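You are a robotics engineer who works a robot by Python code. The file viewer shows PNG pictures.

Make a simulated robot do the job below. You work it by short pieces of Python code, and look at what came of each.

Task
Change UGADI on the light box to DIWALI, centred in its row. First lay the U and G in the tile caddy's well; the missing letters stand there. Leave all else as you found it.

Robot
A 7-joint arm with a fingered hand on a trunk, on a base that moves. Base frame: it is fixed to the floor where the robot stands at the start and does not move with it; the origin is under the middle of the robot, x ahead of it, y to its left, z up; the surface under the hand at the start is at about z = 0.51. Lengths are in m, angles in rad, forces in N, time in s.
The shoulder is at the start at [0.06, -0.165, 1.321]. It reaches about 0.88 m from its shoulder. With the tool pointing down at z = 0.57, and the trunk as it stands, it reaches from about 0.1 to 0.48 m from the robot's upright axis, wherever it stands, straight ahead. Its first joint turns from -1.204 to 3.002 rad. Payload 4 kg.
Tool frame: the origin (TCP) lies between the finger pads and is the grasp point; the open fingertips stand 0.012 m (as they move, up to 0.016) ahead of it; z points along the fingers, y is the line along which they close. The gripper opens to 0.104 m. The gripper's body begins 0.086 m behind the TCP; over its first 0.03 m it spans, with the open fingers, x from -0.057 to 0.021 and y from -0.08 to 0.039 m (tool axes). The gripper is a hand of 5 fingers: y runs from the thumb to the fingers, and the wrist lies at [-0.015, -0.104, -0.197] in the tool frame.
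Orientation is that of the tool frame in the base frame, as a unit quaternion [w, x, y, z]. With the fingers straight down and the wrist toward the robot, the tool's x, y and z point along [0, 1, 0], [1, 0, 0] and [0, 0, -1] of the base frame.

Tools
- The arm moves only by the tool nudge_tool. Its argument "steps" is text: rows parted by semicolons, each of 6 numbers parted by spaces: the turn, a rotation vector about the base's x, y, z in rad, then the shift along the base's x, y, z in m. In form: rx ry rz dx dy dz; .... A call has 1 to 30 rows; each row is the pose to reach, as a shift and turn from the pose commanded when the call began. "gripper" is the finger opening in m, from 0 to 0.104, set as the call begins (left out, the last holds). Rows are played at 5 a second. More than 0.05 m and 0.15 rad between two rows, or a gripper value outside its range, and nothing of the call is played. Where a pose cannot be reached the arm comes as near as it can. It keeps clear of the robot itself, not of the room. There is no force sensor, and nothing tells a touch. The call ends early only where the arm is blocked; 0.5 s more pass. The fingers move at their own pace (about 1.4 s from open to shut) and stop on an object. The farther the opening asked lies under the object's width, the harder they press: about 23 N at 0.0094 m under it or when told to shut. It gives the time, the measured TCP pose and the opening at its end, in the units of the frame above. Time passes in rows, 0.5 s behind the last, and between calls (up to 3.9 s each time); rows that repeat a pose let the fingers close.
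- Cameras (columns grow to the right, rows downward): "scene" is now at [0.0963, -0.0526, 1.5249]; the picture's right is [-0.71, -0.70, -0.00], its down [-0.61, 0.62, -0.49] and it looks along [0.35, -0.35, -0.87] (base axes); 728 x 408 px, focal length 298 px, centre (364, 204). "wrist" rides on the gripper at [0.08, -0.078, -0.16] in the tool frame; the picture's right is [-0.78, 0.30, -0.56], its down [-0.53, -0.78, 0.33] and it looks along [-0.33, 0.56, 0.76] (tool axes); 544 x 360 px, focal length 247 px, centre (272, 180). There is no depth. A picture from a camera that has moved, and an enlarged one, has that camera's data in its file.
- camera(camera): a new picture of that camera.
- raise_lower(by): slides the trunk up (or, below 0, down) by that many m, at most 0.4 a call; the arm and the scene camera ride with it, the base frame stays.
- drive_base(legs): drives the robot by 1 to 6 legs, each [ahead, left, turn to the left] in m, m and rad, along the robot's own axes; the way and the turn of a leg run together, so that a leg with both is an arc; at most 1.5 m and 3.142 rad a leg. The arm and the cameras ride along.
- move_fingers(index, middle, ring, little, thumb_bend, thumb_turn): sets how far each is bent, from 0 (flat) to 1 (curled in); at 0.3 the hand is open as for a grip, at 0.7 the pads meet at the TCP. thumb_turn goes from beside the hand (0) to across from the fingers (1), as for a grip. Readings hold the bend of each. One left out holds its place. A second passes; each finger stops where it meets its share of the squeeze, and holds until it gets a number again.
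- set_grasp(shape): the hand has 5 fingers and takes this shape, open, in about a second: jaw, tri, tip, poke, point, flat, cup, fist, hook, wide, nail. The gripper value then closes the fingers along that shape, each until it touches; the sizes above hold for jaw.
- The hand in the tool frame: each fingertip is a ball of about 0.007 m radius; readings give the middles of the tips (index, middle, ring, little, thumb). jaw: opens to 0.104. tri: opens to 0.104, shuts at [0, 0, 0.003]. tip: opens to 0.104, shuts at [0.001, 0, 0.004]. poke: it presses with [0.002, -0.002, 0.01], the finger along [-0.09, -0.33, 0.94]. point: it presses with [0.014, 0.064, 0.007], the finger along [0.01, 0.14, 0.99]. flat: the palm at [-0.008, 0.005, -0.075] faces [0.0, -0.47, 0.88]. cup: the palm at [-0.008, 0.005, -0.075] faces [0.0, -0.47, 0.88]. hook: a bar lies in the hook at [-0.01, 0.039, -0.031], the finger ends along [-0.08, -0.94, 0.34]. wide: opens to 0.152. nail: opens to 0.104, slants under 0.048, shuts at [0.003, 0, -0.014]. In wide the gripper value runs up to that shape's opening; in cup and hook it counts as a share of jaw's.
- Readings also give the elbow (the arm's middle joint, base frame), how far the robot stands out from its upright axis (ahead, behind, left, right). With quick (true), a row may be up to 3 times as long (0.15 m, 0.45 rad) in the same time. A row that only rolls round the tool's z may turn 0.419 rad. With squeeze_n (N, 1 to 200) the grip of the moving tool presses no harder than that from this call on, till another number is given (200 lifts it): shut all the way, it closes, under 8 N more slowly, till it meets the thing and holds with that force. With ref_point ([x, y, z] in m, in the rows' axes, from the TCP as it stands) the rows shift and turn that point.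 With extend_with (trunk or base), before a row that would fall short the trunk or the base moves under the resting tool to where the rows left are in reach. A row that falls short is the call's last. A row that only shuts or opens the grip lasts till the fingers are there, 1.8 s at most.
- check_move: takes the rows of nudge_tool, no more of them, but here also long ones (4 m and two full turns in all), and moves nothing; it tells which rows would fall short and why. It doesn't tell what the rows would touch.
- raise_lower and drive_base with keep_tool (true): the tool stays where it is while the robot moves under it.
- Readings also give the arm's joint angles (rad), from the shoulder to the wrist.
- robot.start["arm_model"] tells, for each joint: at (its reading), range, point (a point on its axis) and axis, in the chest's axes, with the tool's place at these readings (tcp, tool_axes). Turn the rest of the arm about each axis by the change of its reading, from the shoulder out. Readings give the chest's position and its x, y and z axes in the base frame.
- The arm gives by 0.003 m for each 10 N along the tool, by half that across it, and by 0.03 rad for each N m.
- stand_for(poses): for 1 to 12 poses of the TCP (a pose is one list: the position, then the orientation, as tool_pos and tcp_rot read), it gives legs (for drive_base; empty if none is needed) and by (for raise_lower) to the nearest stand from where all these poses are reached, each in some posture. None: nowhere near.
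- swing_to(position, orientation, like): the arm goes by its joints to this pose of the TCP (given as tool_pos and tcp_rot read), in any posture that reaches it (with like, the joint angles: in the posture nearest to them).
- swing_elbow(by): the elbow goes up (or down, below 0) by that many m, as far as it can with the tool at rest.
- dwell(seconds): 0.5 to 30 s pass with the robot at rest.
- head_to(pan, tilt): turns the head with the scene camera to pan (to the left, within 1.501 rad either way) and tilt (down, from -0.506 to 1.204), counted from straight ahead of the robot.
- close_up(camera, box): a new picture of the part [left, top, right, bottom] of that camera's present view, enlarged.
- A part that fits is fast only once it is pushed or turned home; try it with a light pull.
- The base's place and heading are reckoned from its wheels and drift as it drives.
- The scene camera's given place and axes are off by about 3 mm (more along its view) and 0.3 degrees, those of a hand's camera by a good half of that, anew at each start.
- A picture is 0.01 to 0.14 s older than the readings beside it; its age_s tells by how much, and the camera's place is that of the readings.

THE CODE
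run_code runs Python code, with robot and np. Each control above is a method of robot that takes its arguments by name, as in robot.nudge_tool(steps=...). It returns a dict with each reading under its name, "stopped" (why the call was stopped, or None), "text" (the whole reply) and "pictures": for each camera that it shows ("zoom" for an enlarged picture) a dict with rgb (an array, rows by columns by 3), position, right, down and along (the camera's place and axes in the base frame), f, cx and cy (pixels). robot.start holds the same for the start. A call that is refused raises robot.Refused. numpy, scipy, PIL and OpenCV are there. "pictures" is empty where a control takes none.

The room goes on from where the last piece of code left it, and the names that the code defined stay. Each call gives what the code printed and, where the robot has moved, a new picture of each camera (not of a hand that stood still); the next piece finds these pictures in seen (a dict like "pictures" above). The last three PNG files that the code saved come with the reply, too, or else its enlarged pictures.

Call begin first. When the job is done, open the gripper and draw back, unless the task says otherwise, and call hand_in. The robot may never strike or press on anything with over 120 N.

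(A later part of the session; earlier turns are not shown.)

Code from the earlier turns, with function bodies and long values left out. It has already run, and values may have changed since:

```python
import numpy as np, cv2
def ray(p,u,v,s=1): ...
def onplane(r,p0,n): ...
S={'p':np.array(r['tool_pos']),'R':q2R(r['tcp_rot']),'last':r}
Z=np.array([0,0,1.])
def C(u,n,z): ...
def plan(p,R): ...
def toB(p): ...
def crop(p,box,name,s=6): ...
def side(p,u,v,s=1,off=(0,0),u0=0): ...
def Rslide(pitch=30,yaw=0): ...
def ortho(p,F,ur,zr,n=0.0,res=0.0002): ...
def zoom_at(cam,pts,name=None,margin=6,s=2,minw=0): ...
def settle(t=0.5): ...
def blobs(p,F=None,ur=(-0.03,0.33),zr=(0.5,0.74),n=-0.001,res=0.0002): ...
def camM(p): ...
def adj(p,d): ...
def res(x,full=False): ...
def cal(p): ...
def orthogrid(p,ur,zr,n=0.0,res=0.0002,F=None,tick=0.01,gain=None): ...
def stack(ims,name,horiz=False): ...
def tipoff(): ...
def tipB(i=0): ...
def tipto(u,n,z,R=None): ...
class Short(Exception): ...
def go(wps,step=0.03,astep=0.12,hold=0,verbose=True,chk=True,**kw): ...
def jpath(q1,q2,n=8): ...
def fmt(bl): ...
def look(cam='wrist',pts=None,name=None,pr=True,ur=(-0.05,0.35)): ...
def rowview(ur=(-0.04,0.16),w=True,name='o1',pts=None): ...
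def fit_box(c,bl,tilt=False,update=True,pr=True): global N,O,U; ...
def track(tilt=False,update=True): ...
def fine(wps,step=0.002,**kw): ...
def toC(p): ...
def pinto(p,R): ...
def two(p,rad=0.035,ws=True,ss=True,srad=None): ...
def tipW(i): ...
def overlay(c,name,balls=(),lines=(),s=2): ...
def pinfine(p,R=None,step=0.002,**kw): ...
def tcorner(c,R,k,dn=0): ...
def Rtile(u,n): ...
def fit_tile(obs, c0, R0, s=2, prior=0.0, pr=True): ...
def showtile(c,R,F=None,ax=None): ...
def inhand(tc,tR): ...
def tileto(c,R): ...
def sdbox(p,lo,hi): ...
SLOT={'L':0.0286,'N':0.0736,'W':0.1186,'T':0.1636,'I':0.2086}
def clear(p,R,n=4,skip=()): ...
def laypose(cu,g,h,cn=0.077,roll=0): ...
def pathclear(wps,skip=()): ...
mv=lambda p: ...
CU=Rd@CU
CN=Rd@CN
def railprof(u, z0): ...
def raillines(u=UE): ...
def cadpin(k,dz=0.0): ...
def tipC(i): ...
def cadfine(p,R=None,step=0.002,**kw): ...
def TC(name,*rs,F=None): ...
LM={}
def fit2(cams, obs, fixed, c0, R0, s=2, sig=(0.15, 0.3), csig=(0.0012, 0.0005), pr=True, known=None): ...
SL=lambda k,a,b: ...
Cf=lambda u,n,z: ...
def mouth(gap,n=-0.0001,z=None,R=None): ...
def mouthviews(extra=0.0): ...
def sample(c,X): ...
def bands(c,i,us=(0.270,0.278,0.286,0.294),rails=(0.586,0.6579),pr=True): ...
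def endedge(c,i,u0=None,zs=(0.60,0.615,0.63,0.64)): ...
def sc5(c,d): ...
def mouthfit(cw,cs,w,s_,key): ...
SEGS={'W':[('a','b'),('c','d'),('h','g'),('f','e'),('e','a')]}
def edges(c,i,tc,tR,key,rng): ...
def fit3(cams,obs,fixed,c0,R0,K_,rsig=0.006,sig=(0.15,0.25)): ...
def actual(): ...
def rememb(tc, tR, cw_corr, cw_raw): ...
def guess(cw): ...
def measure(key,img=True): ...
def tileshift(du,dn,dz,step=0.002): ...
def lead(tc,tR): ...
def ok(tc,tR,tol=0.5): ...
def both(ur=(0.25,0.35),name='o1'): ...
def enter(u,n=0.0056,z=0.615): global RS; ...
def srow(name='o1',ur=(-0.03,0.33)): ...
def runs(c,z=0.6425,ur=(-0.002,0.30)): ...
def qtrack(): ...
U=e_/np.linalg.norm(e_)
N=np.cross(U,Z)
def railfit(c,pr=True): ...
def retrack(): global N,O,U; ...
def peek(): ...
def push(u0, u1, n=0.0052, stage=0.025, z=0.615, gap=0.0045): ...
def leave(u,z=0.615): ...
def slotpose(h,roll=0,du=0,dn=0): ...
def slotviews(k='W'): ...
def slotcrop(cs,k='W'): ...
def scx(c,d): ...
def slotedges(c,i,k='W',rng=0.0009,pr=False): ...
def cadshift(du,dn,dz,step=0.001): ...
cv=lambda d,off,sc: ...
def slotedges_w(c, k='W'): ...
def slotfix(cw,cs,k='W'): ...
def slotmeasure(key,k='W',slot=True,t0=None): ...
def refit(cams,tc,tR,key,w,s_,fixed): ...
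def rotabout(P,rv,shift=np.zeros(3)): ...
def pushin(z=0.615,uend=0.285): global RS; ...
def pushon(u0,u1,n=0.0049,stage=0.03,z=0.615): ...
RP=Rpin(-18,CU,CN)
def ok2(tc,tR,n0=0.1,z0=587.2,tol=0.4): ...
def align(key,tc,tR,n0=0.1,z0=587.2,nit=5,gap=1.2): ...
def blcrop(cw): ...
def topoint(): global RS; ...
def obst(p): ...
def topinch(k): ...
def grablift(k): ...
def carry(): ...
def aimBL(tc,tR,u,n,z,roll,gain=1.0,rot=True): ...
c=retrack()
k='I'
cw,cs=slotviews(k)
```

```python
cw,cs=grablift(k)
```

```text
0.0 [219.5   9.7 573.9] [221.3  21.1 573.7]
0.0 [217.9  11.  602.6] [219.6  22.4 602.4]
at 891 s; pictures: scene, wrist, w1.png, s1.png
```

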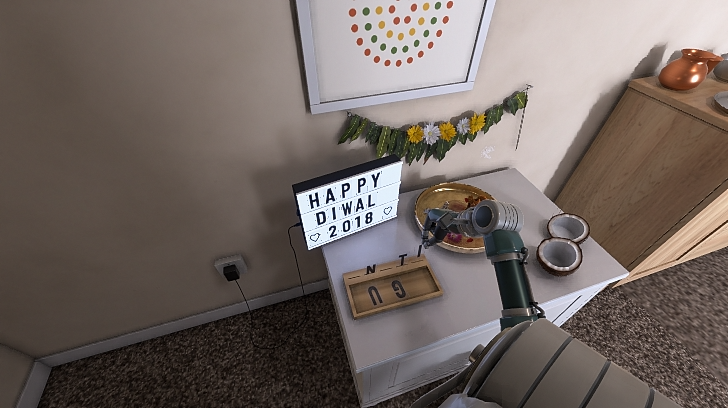

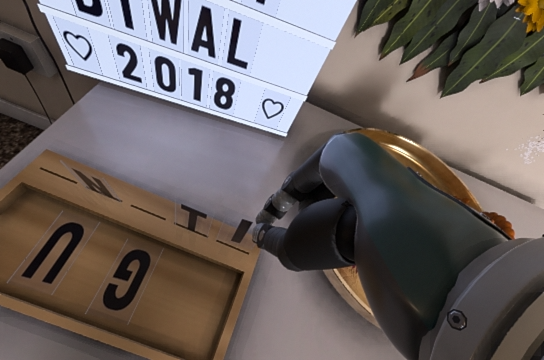

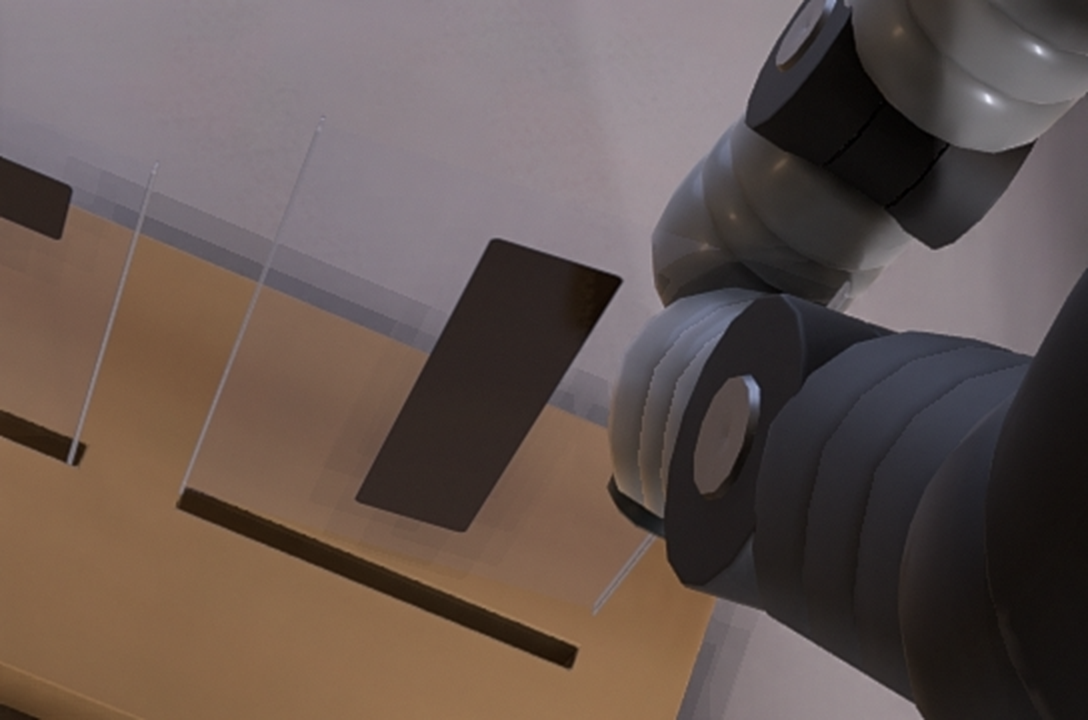

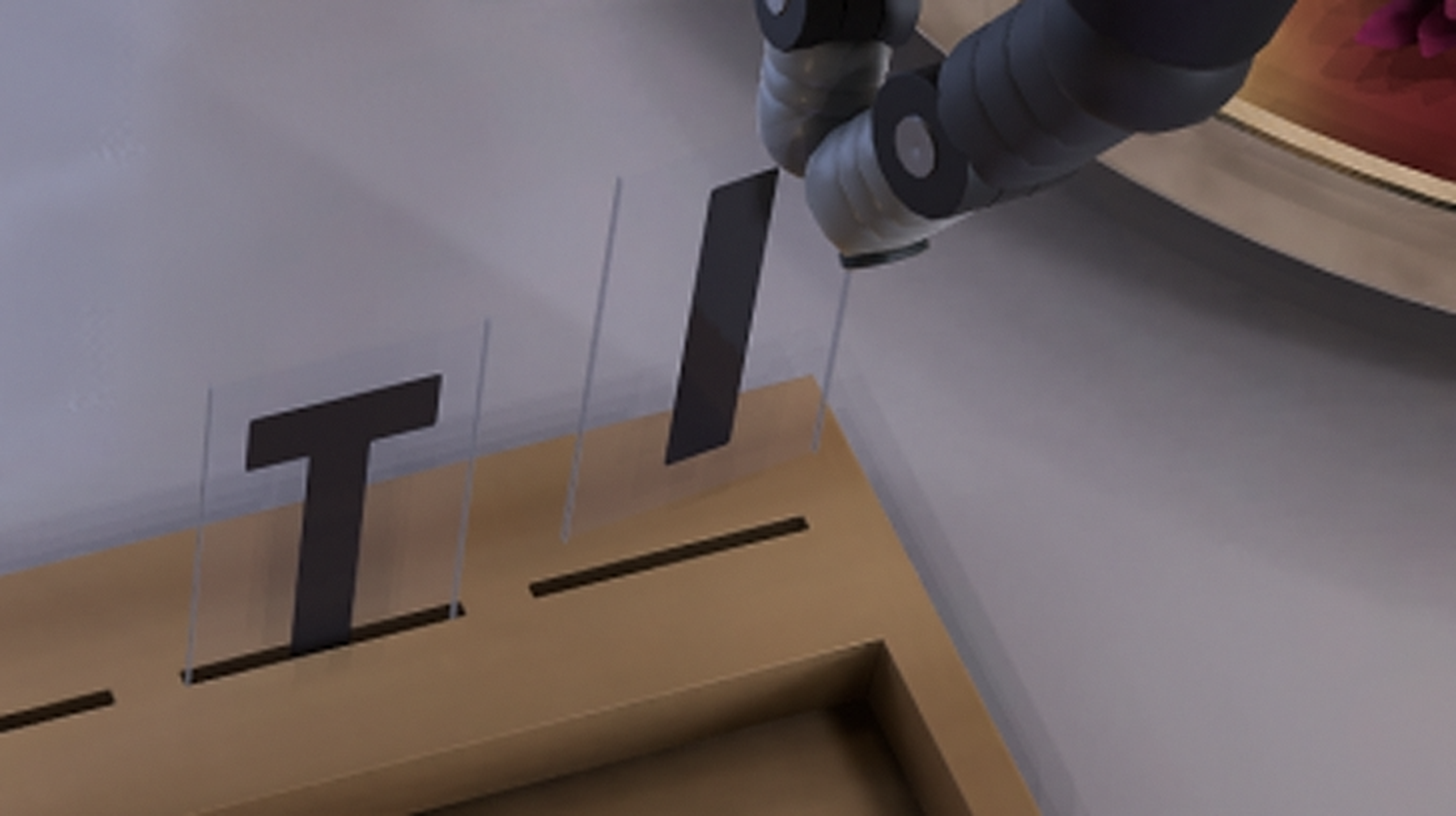

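```python
w={'TL':(322,116),'BL':(182,494),'BR':(594,613),'a':(491,237),'b':(624,278),'c':(466,533),'d':(355,499)}
s_={'TL':(618,177),'BL':(566,541),'BR':(816,451),'a':(711,190),'b':(778,167),'c':(730,443),'d':(665,466)}
fixed=[(0,SL(k,*j),v) for j,v in {(-1,-1):(186,486),(-1,1):(176,507),(1,-1):(578,648),(1,1):(572,669)}.items()]+[(1,SL(k,*j),v) for j,v in {(-1,-1):(528,586),(-1,1):(534,598),(1,-1):(803,515),(1,1):(809,527)}.items()]
tc,tR,cc,K_=fit2([cw,cs],[(0,j,v) for j,v in w.items()]+[(1,j,v) for j,v in s_.items()],fixed,C(SLOT[k],0.018,0.579),Rtile(CU,CN))
showtile(tc,tR,toC,(CU,CN));print({a:np.round(np.array(b)*1000,1) for a,b in K_.items()})
inhand(tc,tR);rememb(tc,tR,cc[0],None)
for g in (0.04,0.012,-0.021):
    wp=mouth(g);print(g,clear(*wp))
```

```text
chi [-0.3  0.3 -0.3 -0.7  0.9 -0.1  0.4 -0.3  0.2 -0.2 -0.3  0.3 -0.3  0.6
  0.3 -0.5 -0.1  0.5 -0.1  0.7 -0.5  0.6 -0.1  0.4  0.3 -0.5  0.1 -0.7
  0.4 -0.4  0.4 -0.   0.2 -0.1 -1.1  0.6  0.3 -1.1  0.4 -0.5 -0.5  0.4
 -0.2  1. ]
cam corr [ 0.1  0.1 -0.2 -0.6 -0.   1.8 -0.1  0.3  0.  -0.2 -0.1  0.1] sd mm [0.22 0.21 0.54] deg [0.18 0.2  0.36]
  TL [191.   19.6 611.1]  TR [225.1  15.7 610.9]  BR [225.2  20.1 544.4]  BL [191.1  24.  544.6]
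  rot about u,n,z deg [-3.8  -0.12  6.5 ]
{'TL': array([-17.2,  33.3]), 'TR': array([17.2, 33.3]), 'BR': array([ 17.2, -33.3]), 'BL': array([-17.2, -33.3]), 'a': array([-4.4, 24.8]), 'b': array([ 4.5, 24.7]), 'c': array([  4.4, -25. ]), 'd': array([ -4.6, -24.7])}
in hand [ 0.0043 -0.0033  0.0316] 
 [[-0.9468  0.0873  0.3099]
 [ 0.1131  0.9914  0.0662]
 [-0.3014  0.0978 -0.9485]]
0.04 [(43.9, 'mMCP', 'wall'), (45.5, 'lMCP', 'wall'), (47.0, 'iMCP', 'wall'), (49.1, 'iPIP', 'wall')]
0.012 [(32.9, 'iTip', 'box'), (34.0, 'tTip', 'box'), (35.4, 'tIP', 'box'), (37.1, 'iDIP', 'box')]
-0.021 [(-0.1, 'iTip', 'box'), (1.7, 'tTip', 'box'), (4.1, 'iDIP', 'box'), (9.6, 'iPIP', 'box')]
at 891 s; pictures: none, as the robot has not moved
```

```python
LM['I']={j:np.array(v)/1000 for j,v in {'TL':(-17.15,33.35),'TR':(17.15,33.35),'BR':(17.15,-33.35),'BL':(-17.15,-33.35),'a':(-4.45,25.05),'b':(4.45,25.05),'c':(4.45,-25.05),'d':(-4.45,-25.05)}.items()}
SEGS['I']=[('a','b'),('b','c'),('c','d'),('d','a')]
carry()
tc,tR=measure('I')
```

```text
path clear (45.0, 'mMCP', 'wall')
[-0.171, 0.461, 0.855, 1.902, 0.871, -1.473, -0.019] [0.0133, -0.4657, 0.6979]
[0.232, 0.778, 0.66, 1.189, 0.979, -1.319, -0.332] [0.1207, -0.5471, 0.7771]
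[0.483, 0.785, 0.478, 0.899, 0.929, -1.203, -0.419] [0.1751, -0.5471, 0.7985]
rails: n=40 dnL 0.67 dnR 1.07 rms 0.10 upper-lower 0.20
moved since last L [-0.  -0.1] R [-0.1 -0.1] | total L [ 8.5 -3. ] R [ 8.8 -3.1]
mid (53.7,620.8,984) (91.2,620.8,441) (131.3,620.8,1012) (170.6,620.8,808) (209.4,620.8,551)
0.0 [341.9142  -6.2901 644.9077] [342.614    5.6846 644.7109]
  nobs 12 11 22 chi rms 0.40 max 1.0
  nobs 12 12 22 chi rms 0.43 max 1.0
  TL [313.   -1.4 653.8]  TR [347.3  -1.3 653.5]  BR [346.6  -1.5 586.8]  BL [312.3  -1.7 587.1]
  rot about u,n,z deg [ 0.21 -0.56 -0.3 ]
at 899 s; pictures: scene, wrist, w1.png, s1.png, o1.png
```

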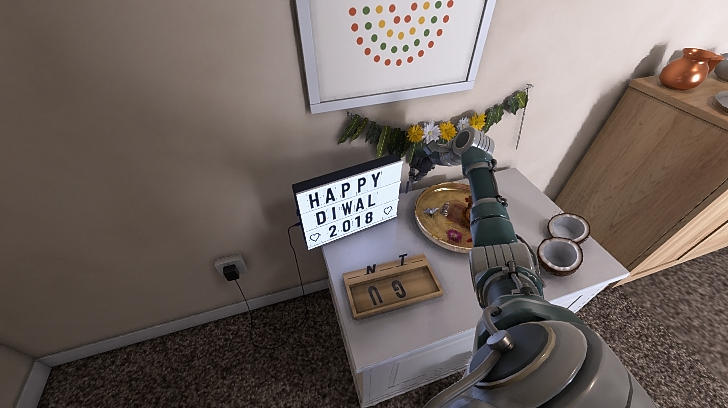

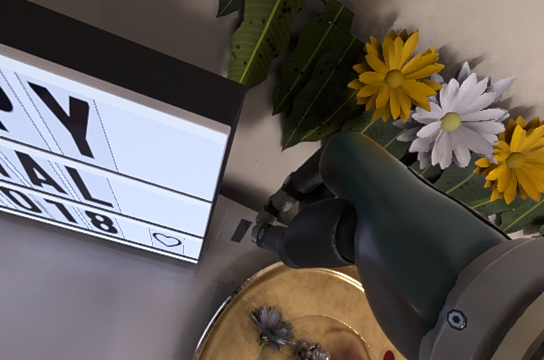

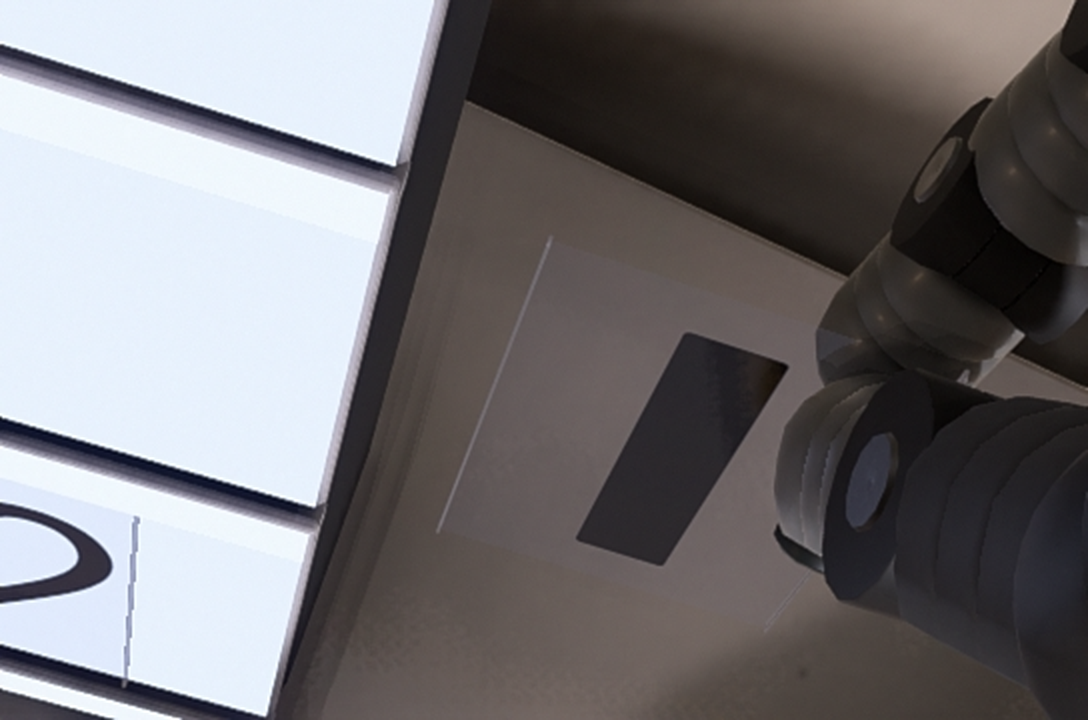

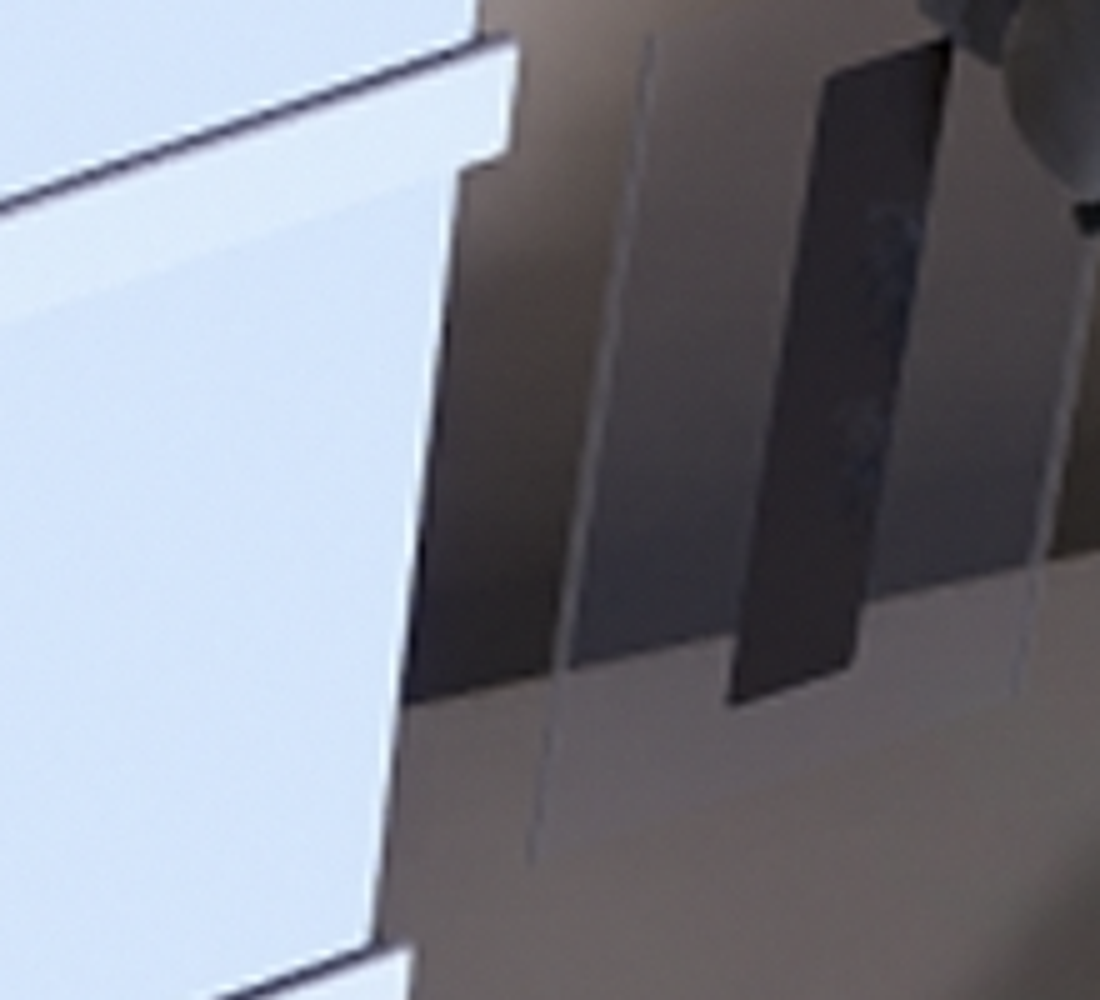

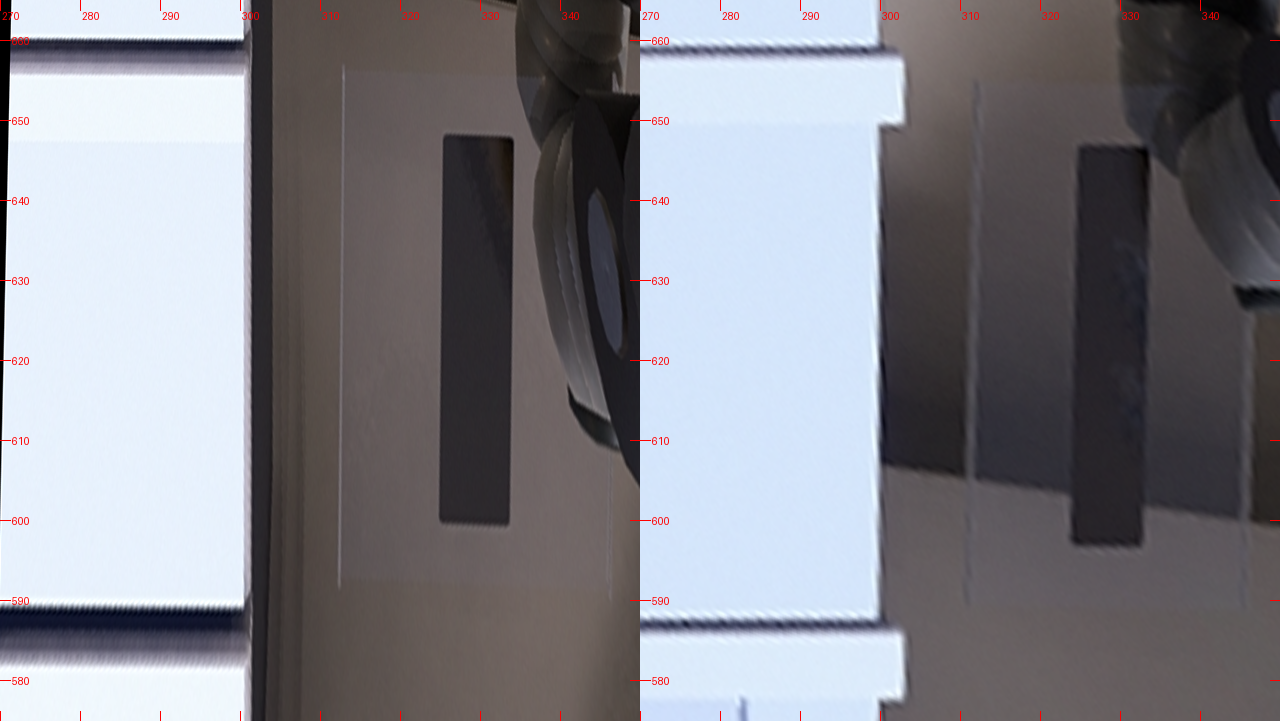

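```python
rememb(tc,tR,S['ccams'][0],None)
wp=aimBL(tc,tR,0.306,0.0,0.5878,-2.0)
go([wp],step=0.002,astep=0.01,verbose=False);settle(0.7)
tc,tR=measure('I',img=False);rememb(tc,tR,S['ccams'][0],None)
wp=aimBL(tc,tR,0.3028,0.0,0.5878,-2.0,gain=0.6,rot=False)
go([wp],step=0.001,astep=0.01,verbose=False);settle(0.7)
tc,tR=measure('I');rememb(tc,tR,S['ccams'][0],None)
x0,y0=blcrop(S['ccams'][0])
```

```text
nobs 12 12 22 chi rms 0.45 max 1.0
  nobs 12 12 22 chi rms 0.41 max 1.0
  TL [308.3   0.  655.1]  TR [342.6   0.1 653.8]  BR [340.1   0.2 587.1]  BL [305.8   0.1 588.4]
  rot about u,n,z deg [-0.02 -2.15 -0.16]
  nobs 12 12 22 chi rms 0.39 max 1.0
  nobs 12 12 22 chi rms 0.38 max 0.9
  TL [305.9  -0.5 654.1]  TR [340.2  -0.4 652.8]  BR [337.8  -0.4 586.2]  BL [303.5  -0.6 587.4]
  rot about u,n,z deg [ 0.03 -2.06 -0.22]
at 903 s; pictures: scene, wrist, s1.png, o1.png, o2.png
```

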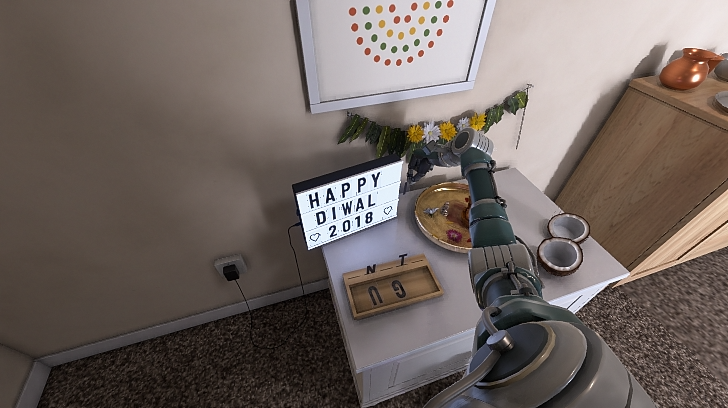

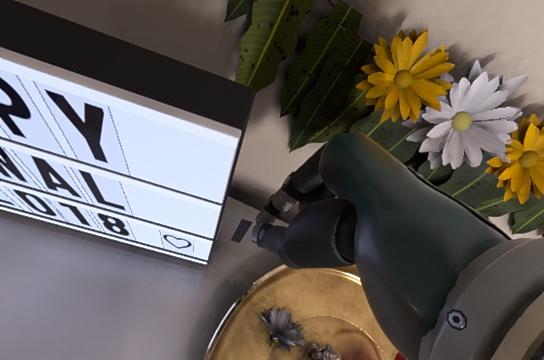

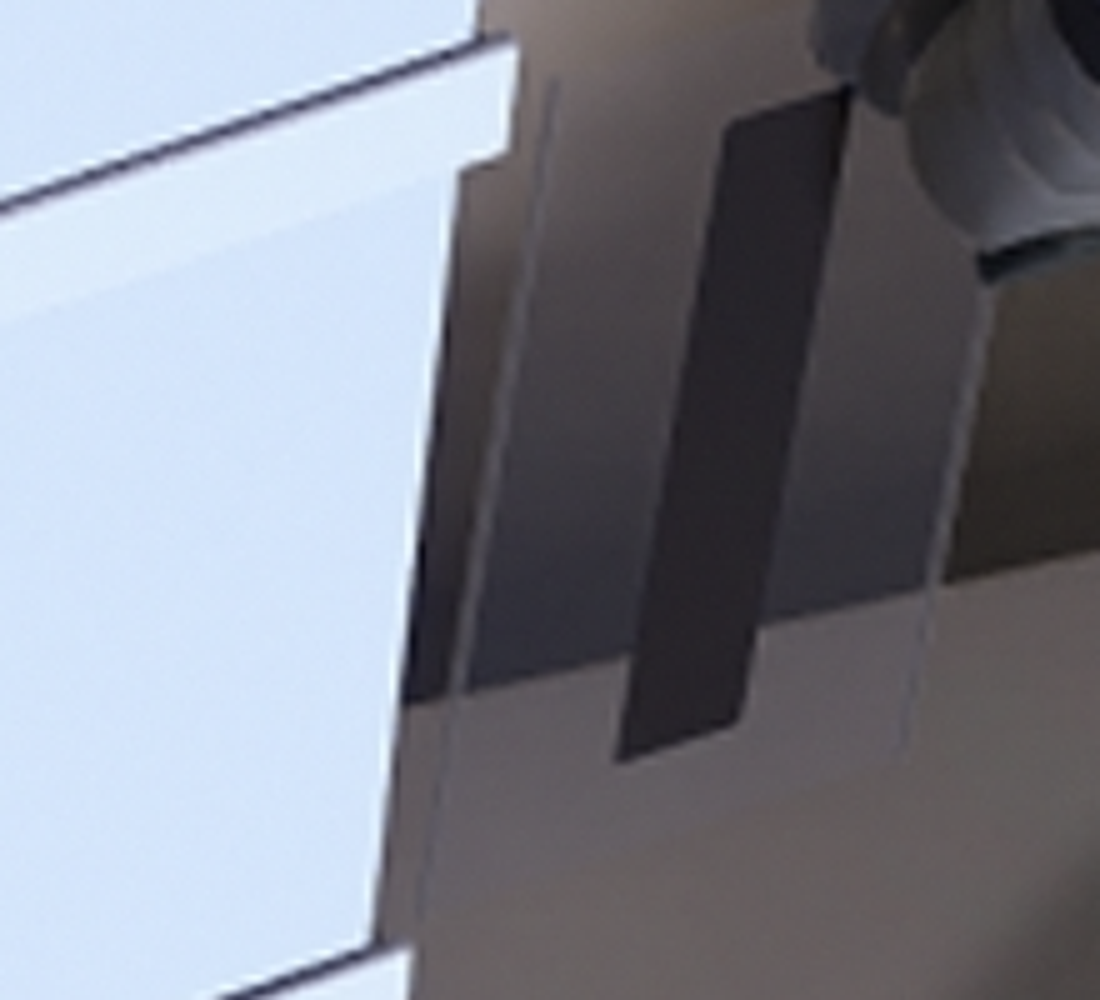

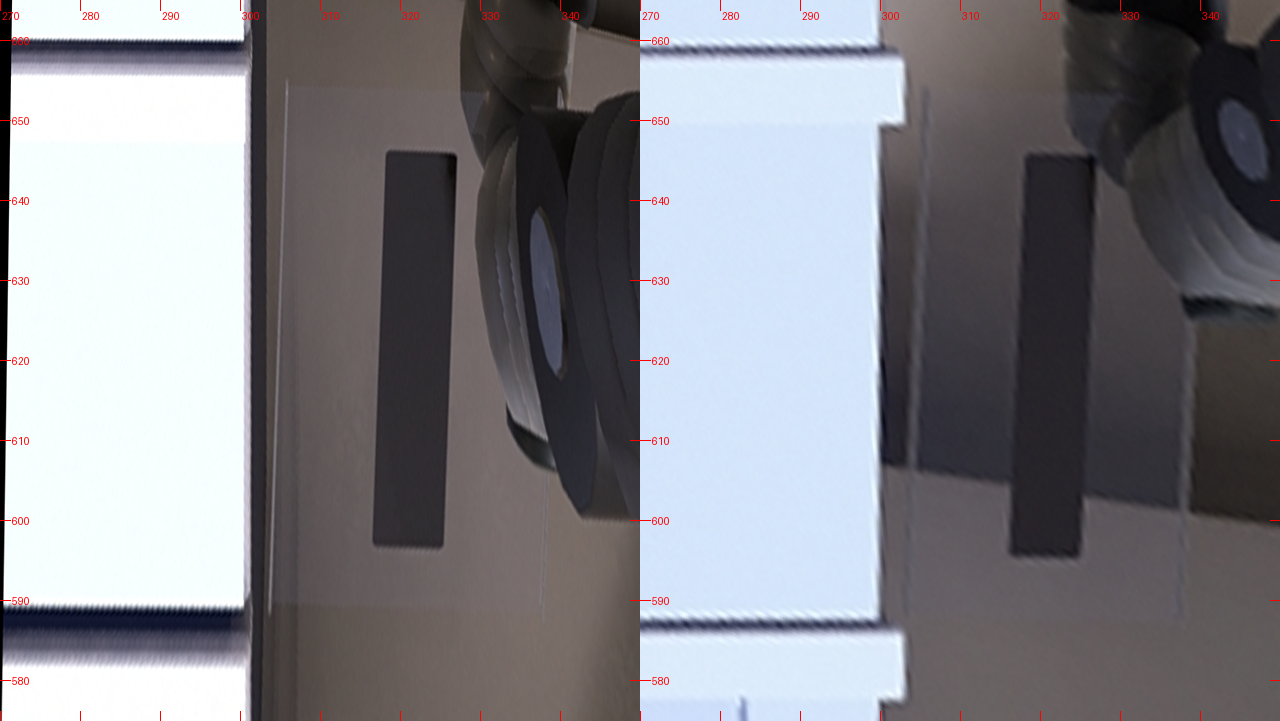

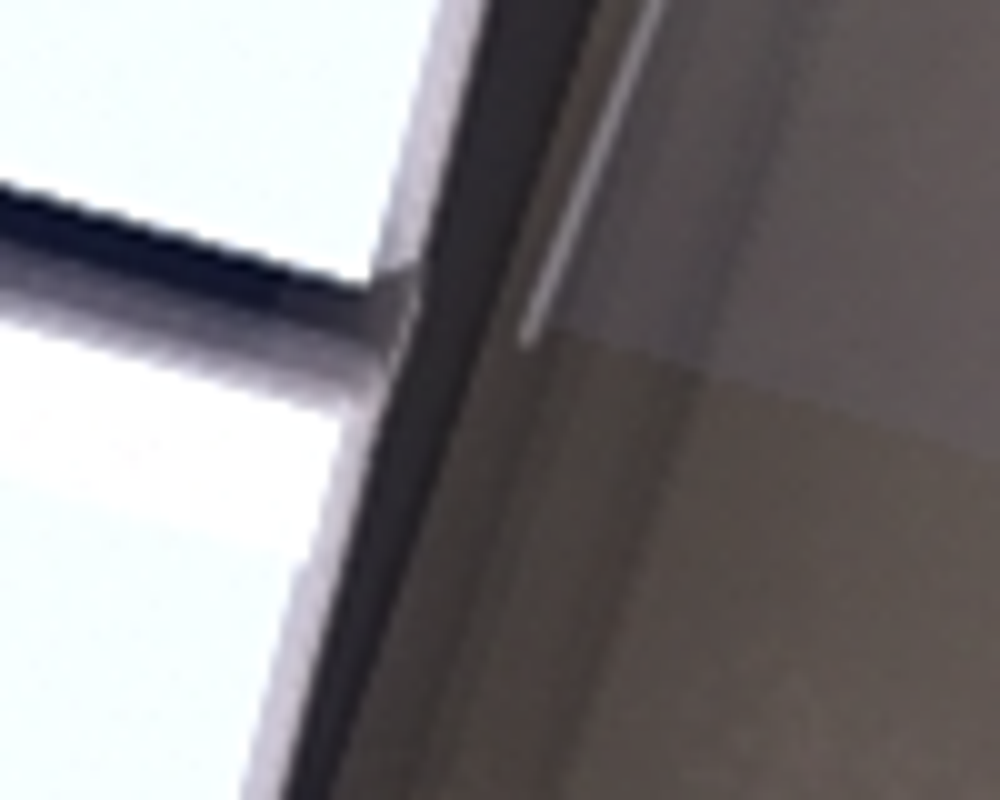

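```python
tileshift(-0.0036,0.0004,0.0002,step=0.001)
tc,tR=measure('I');rememb(tc,tR,S['ccams'][0],None)
x0,y0=blcrop(S['ccams'][0])
```

```text
errB [ 0.4 -1.1 -1.8]
  nobs 12 12 22 chi rms 0.50 max 2.1
  nobs 12 12 22 chi rms 0.50 max 2.0
  TL [302.5  -1.3 654.1]  TR [336.8  -1.1 653. ]  BR [334.6  -0.5 586.3]  BL [300.4  -0.6 587.4]
  rot about u,n,z deg [-0.54 -1.84 -0.19]
at 905 s; pictures: scene, wrist, s1.png, o1.png, o2.png
```

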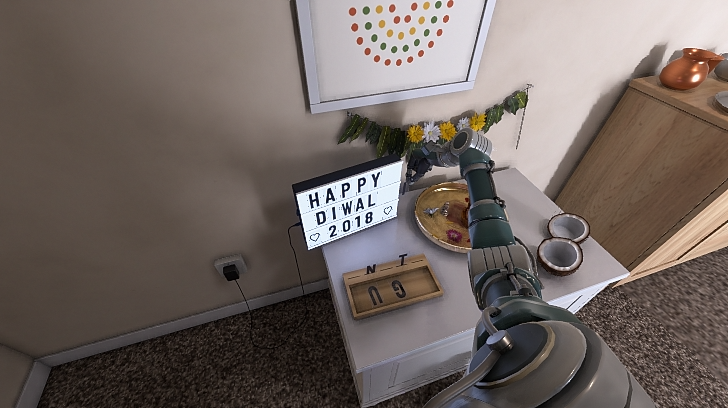

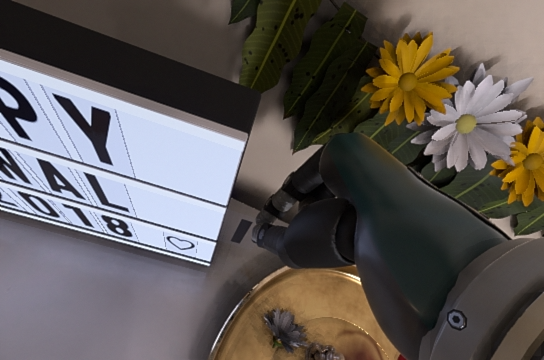

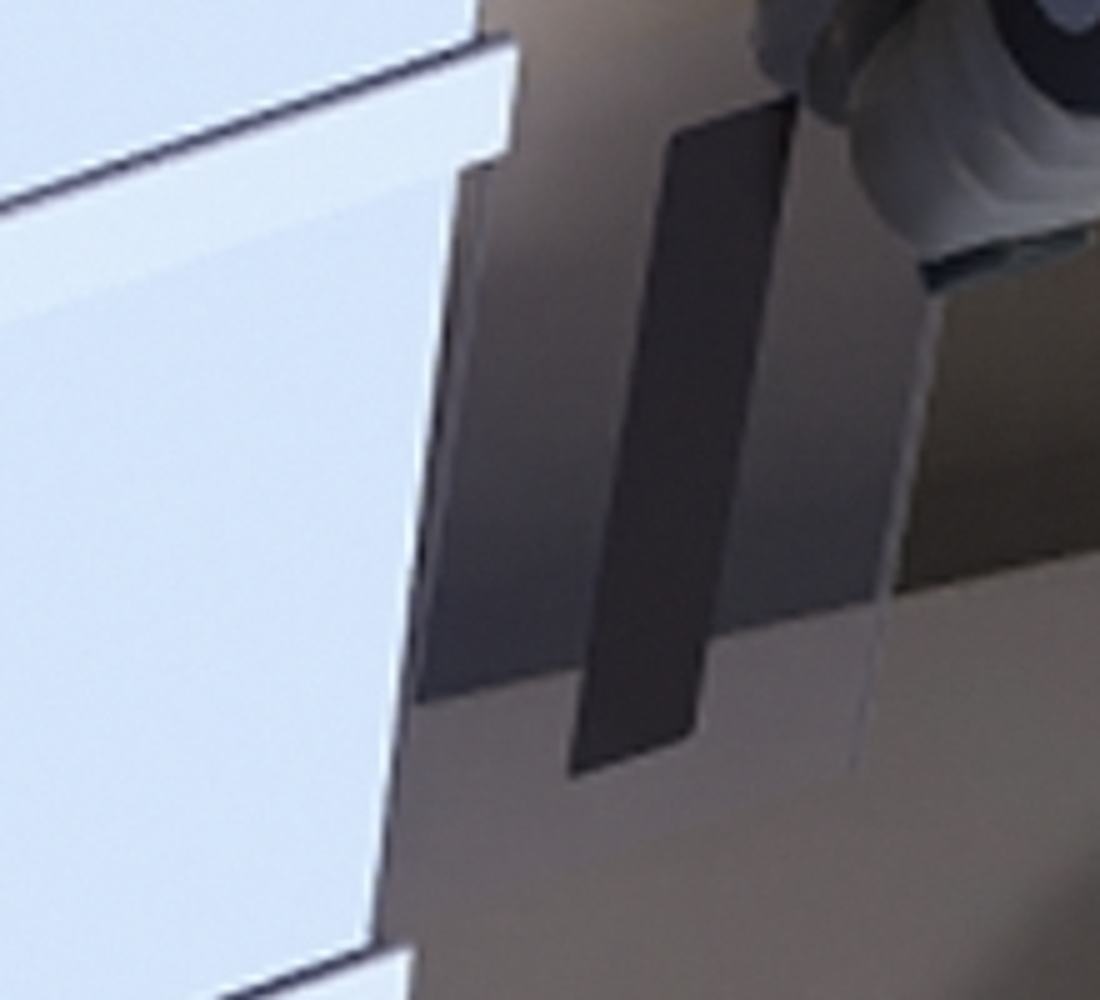

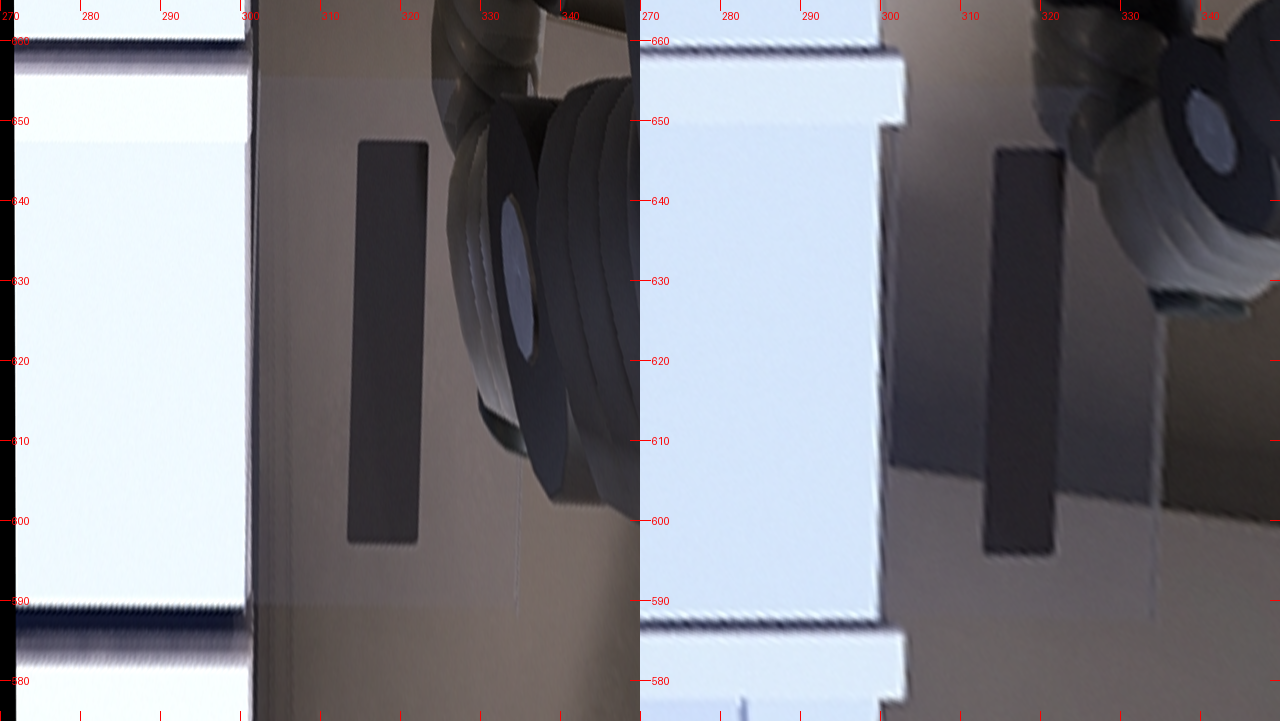

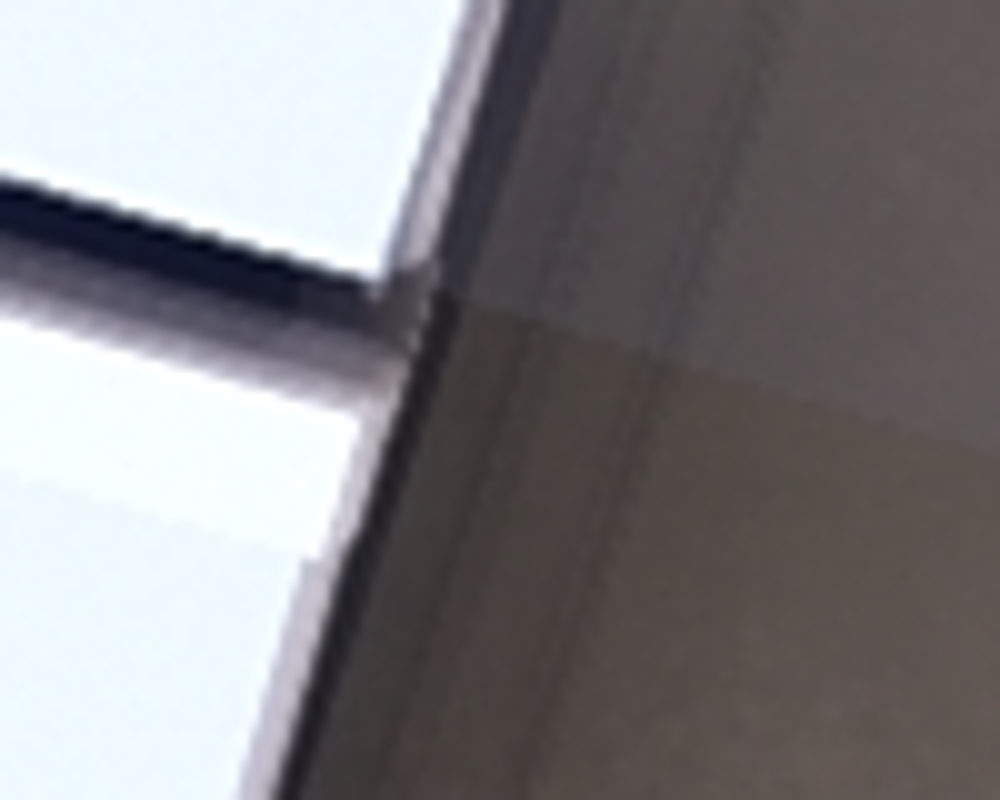

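```python
P=tcorner(tc,tR,'BL')
wp=rotabout(P,U*np.radians(0.45),0.0005*N-0.0003*Z)
go([wp],step=0.0007,astep=0.008,verbose=False);settle(0.7)
tc,tR=measure('I');rememb(tc,tR,S['ccams'][0],None)
x0,y0=blcrop(S['ccams'][0])
```

```text
nobs 12 12 22 chi rms 0.49 max 1.8
  nobs 12 12 22 chi rms 0.47 max 1.9
  TL [302.4   0.  654.8]  TR [336.7   0.1 653.7]  BR [334.7  -0.2 587.1]  BL [300.4  -0.4 588.1]
  rot about u,n,z deg [ 0.33 -1.73 -0.21]
at 906 s; pictures: scene, wrist, s1.png, o1.png, o2.png
```

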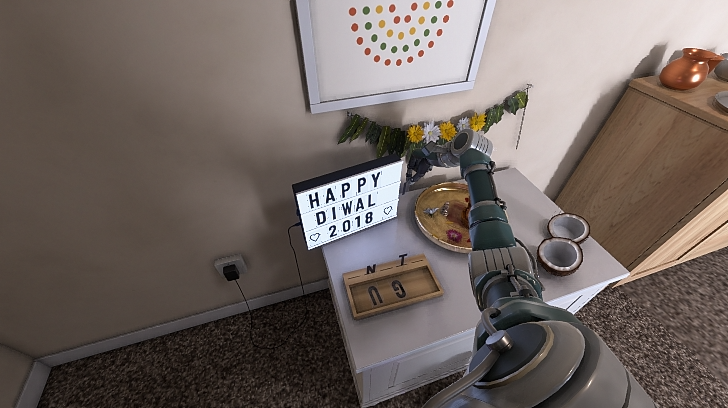

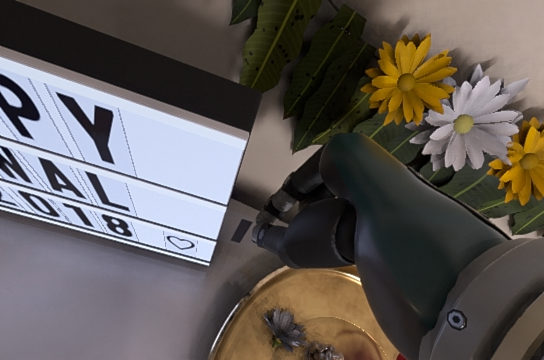

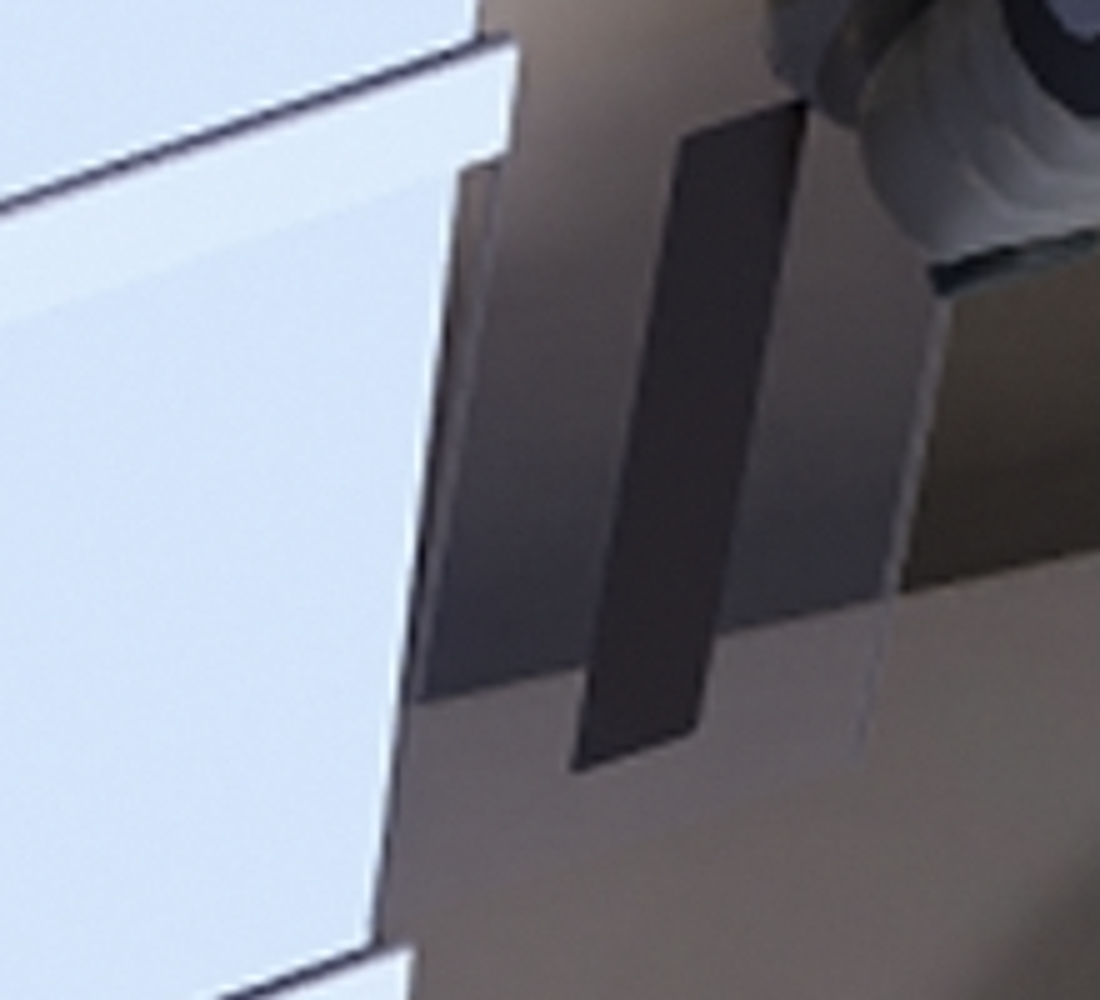

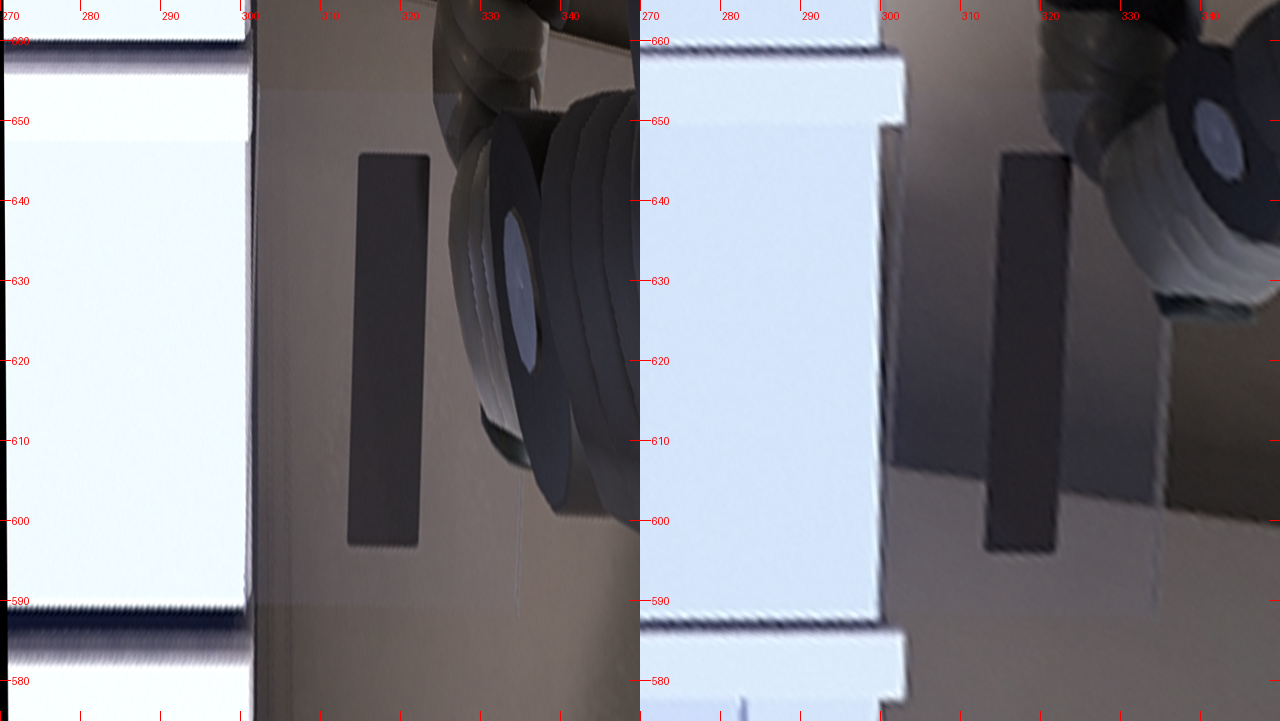

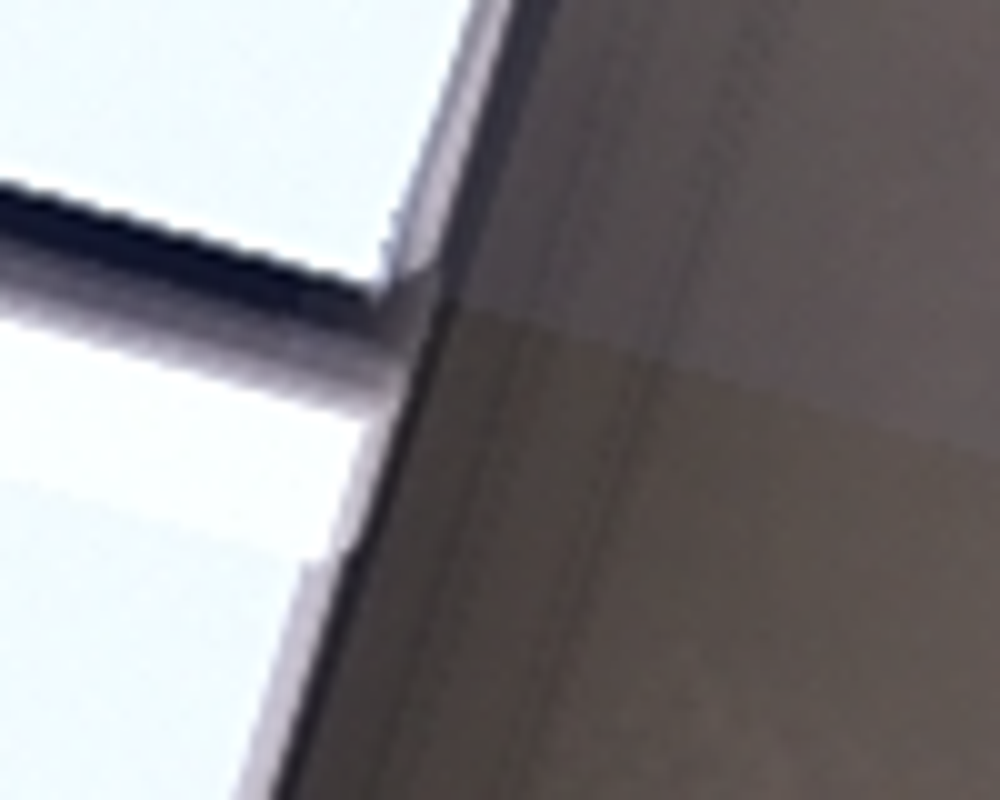

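```python
P=tcorner(tc,tR,'BL')
wp1=(S['p']-0.001*Z,S['R'])
wp=rotabout(P,N*np.radians(1.6),-0.0009*Z-0.003*U)
go([wp1,wp1,wp],step=0.0008,astep=0.008,verbose=False);settle(0.7)
tc,tR=measure('I');rememb(tc,tR,S['ccams'][0],None);print(tipB(0),tipB(4))
```

```text
nobs 12 12 19 chi rms 0.89 max 2.9
  nobs 12 12 19 chi rms 0.88 max 3.1
  TL [301.9  -0.7 654.2]  TR [336.2  -0.7 653.1]  BR [334.   -1.2 586.4]  BL [299.7  -1.2 587.6]
  rot about u,n,z deg [ 0.45 -1.91 -0.08]
[325.8674  -4.2296 645.3582] [326.7716   7.1319 644.7675]
at 909 s; pictures: scene, wrist, w1.png, s1.png, o1.png
```

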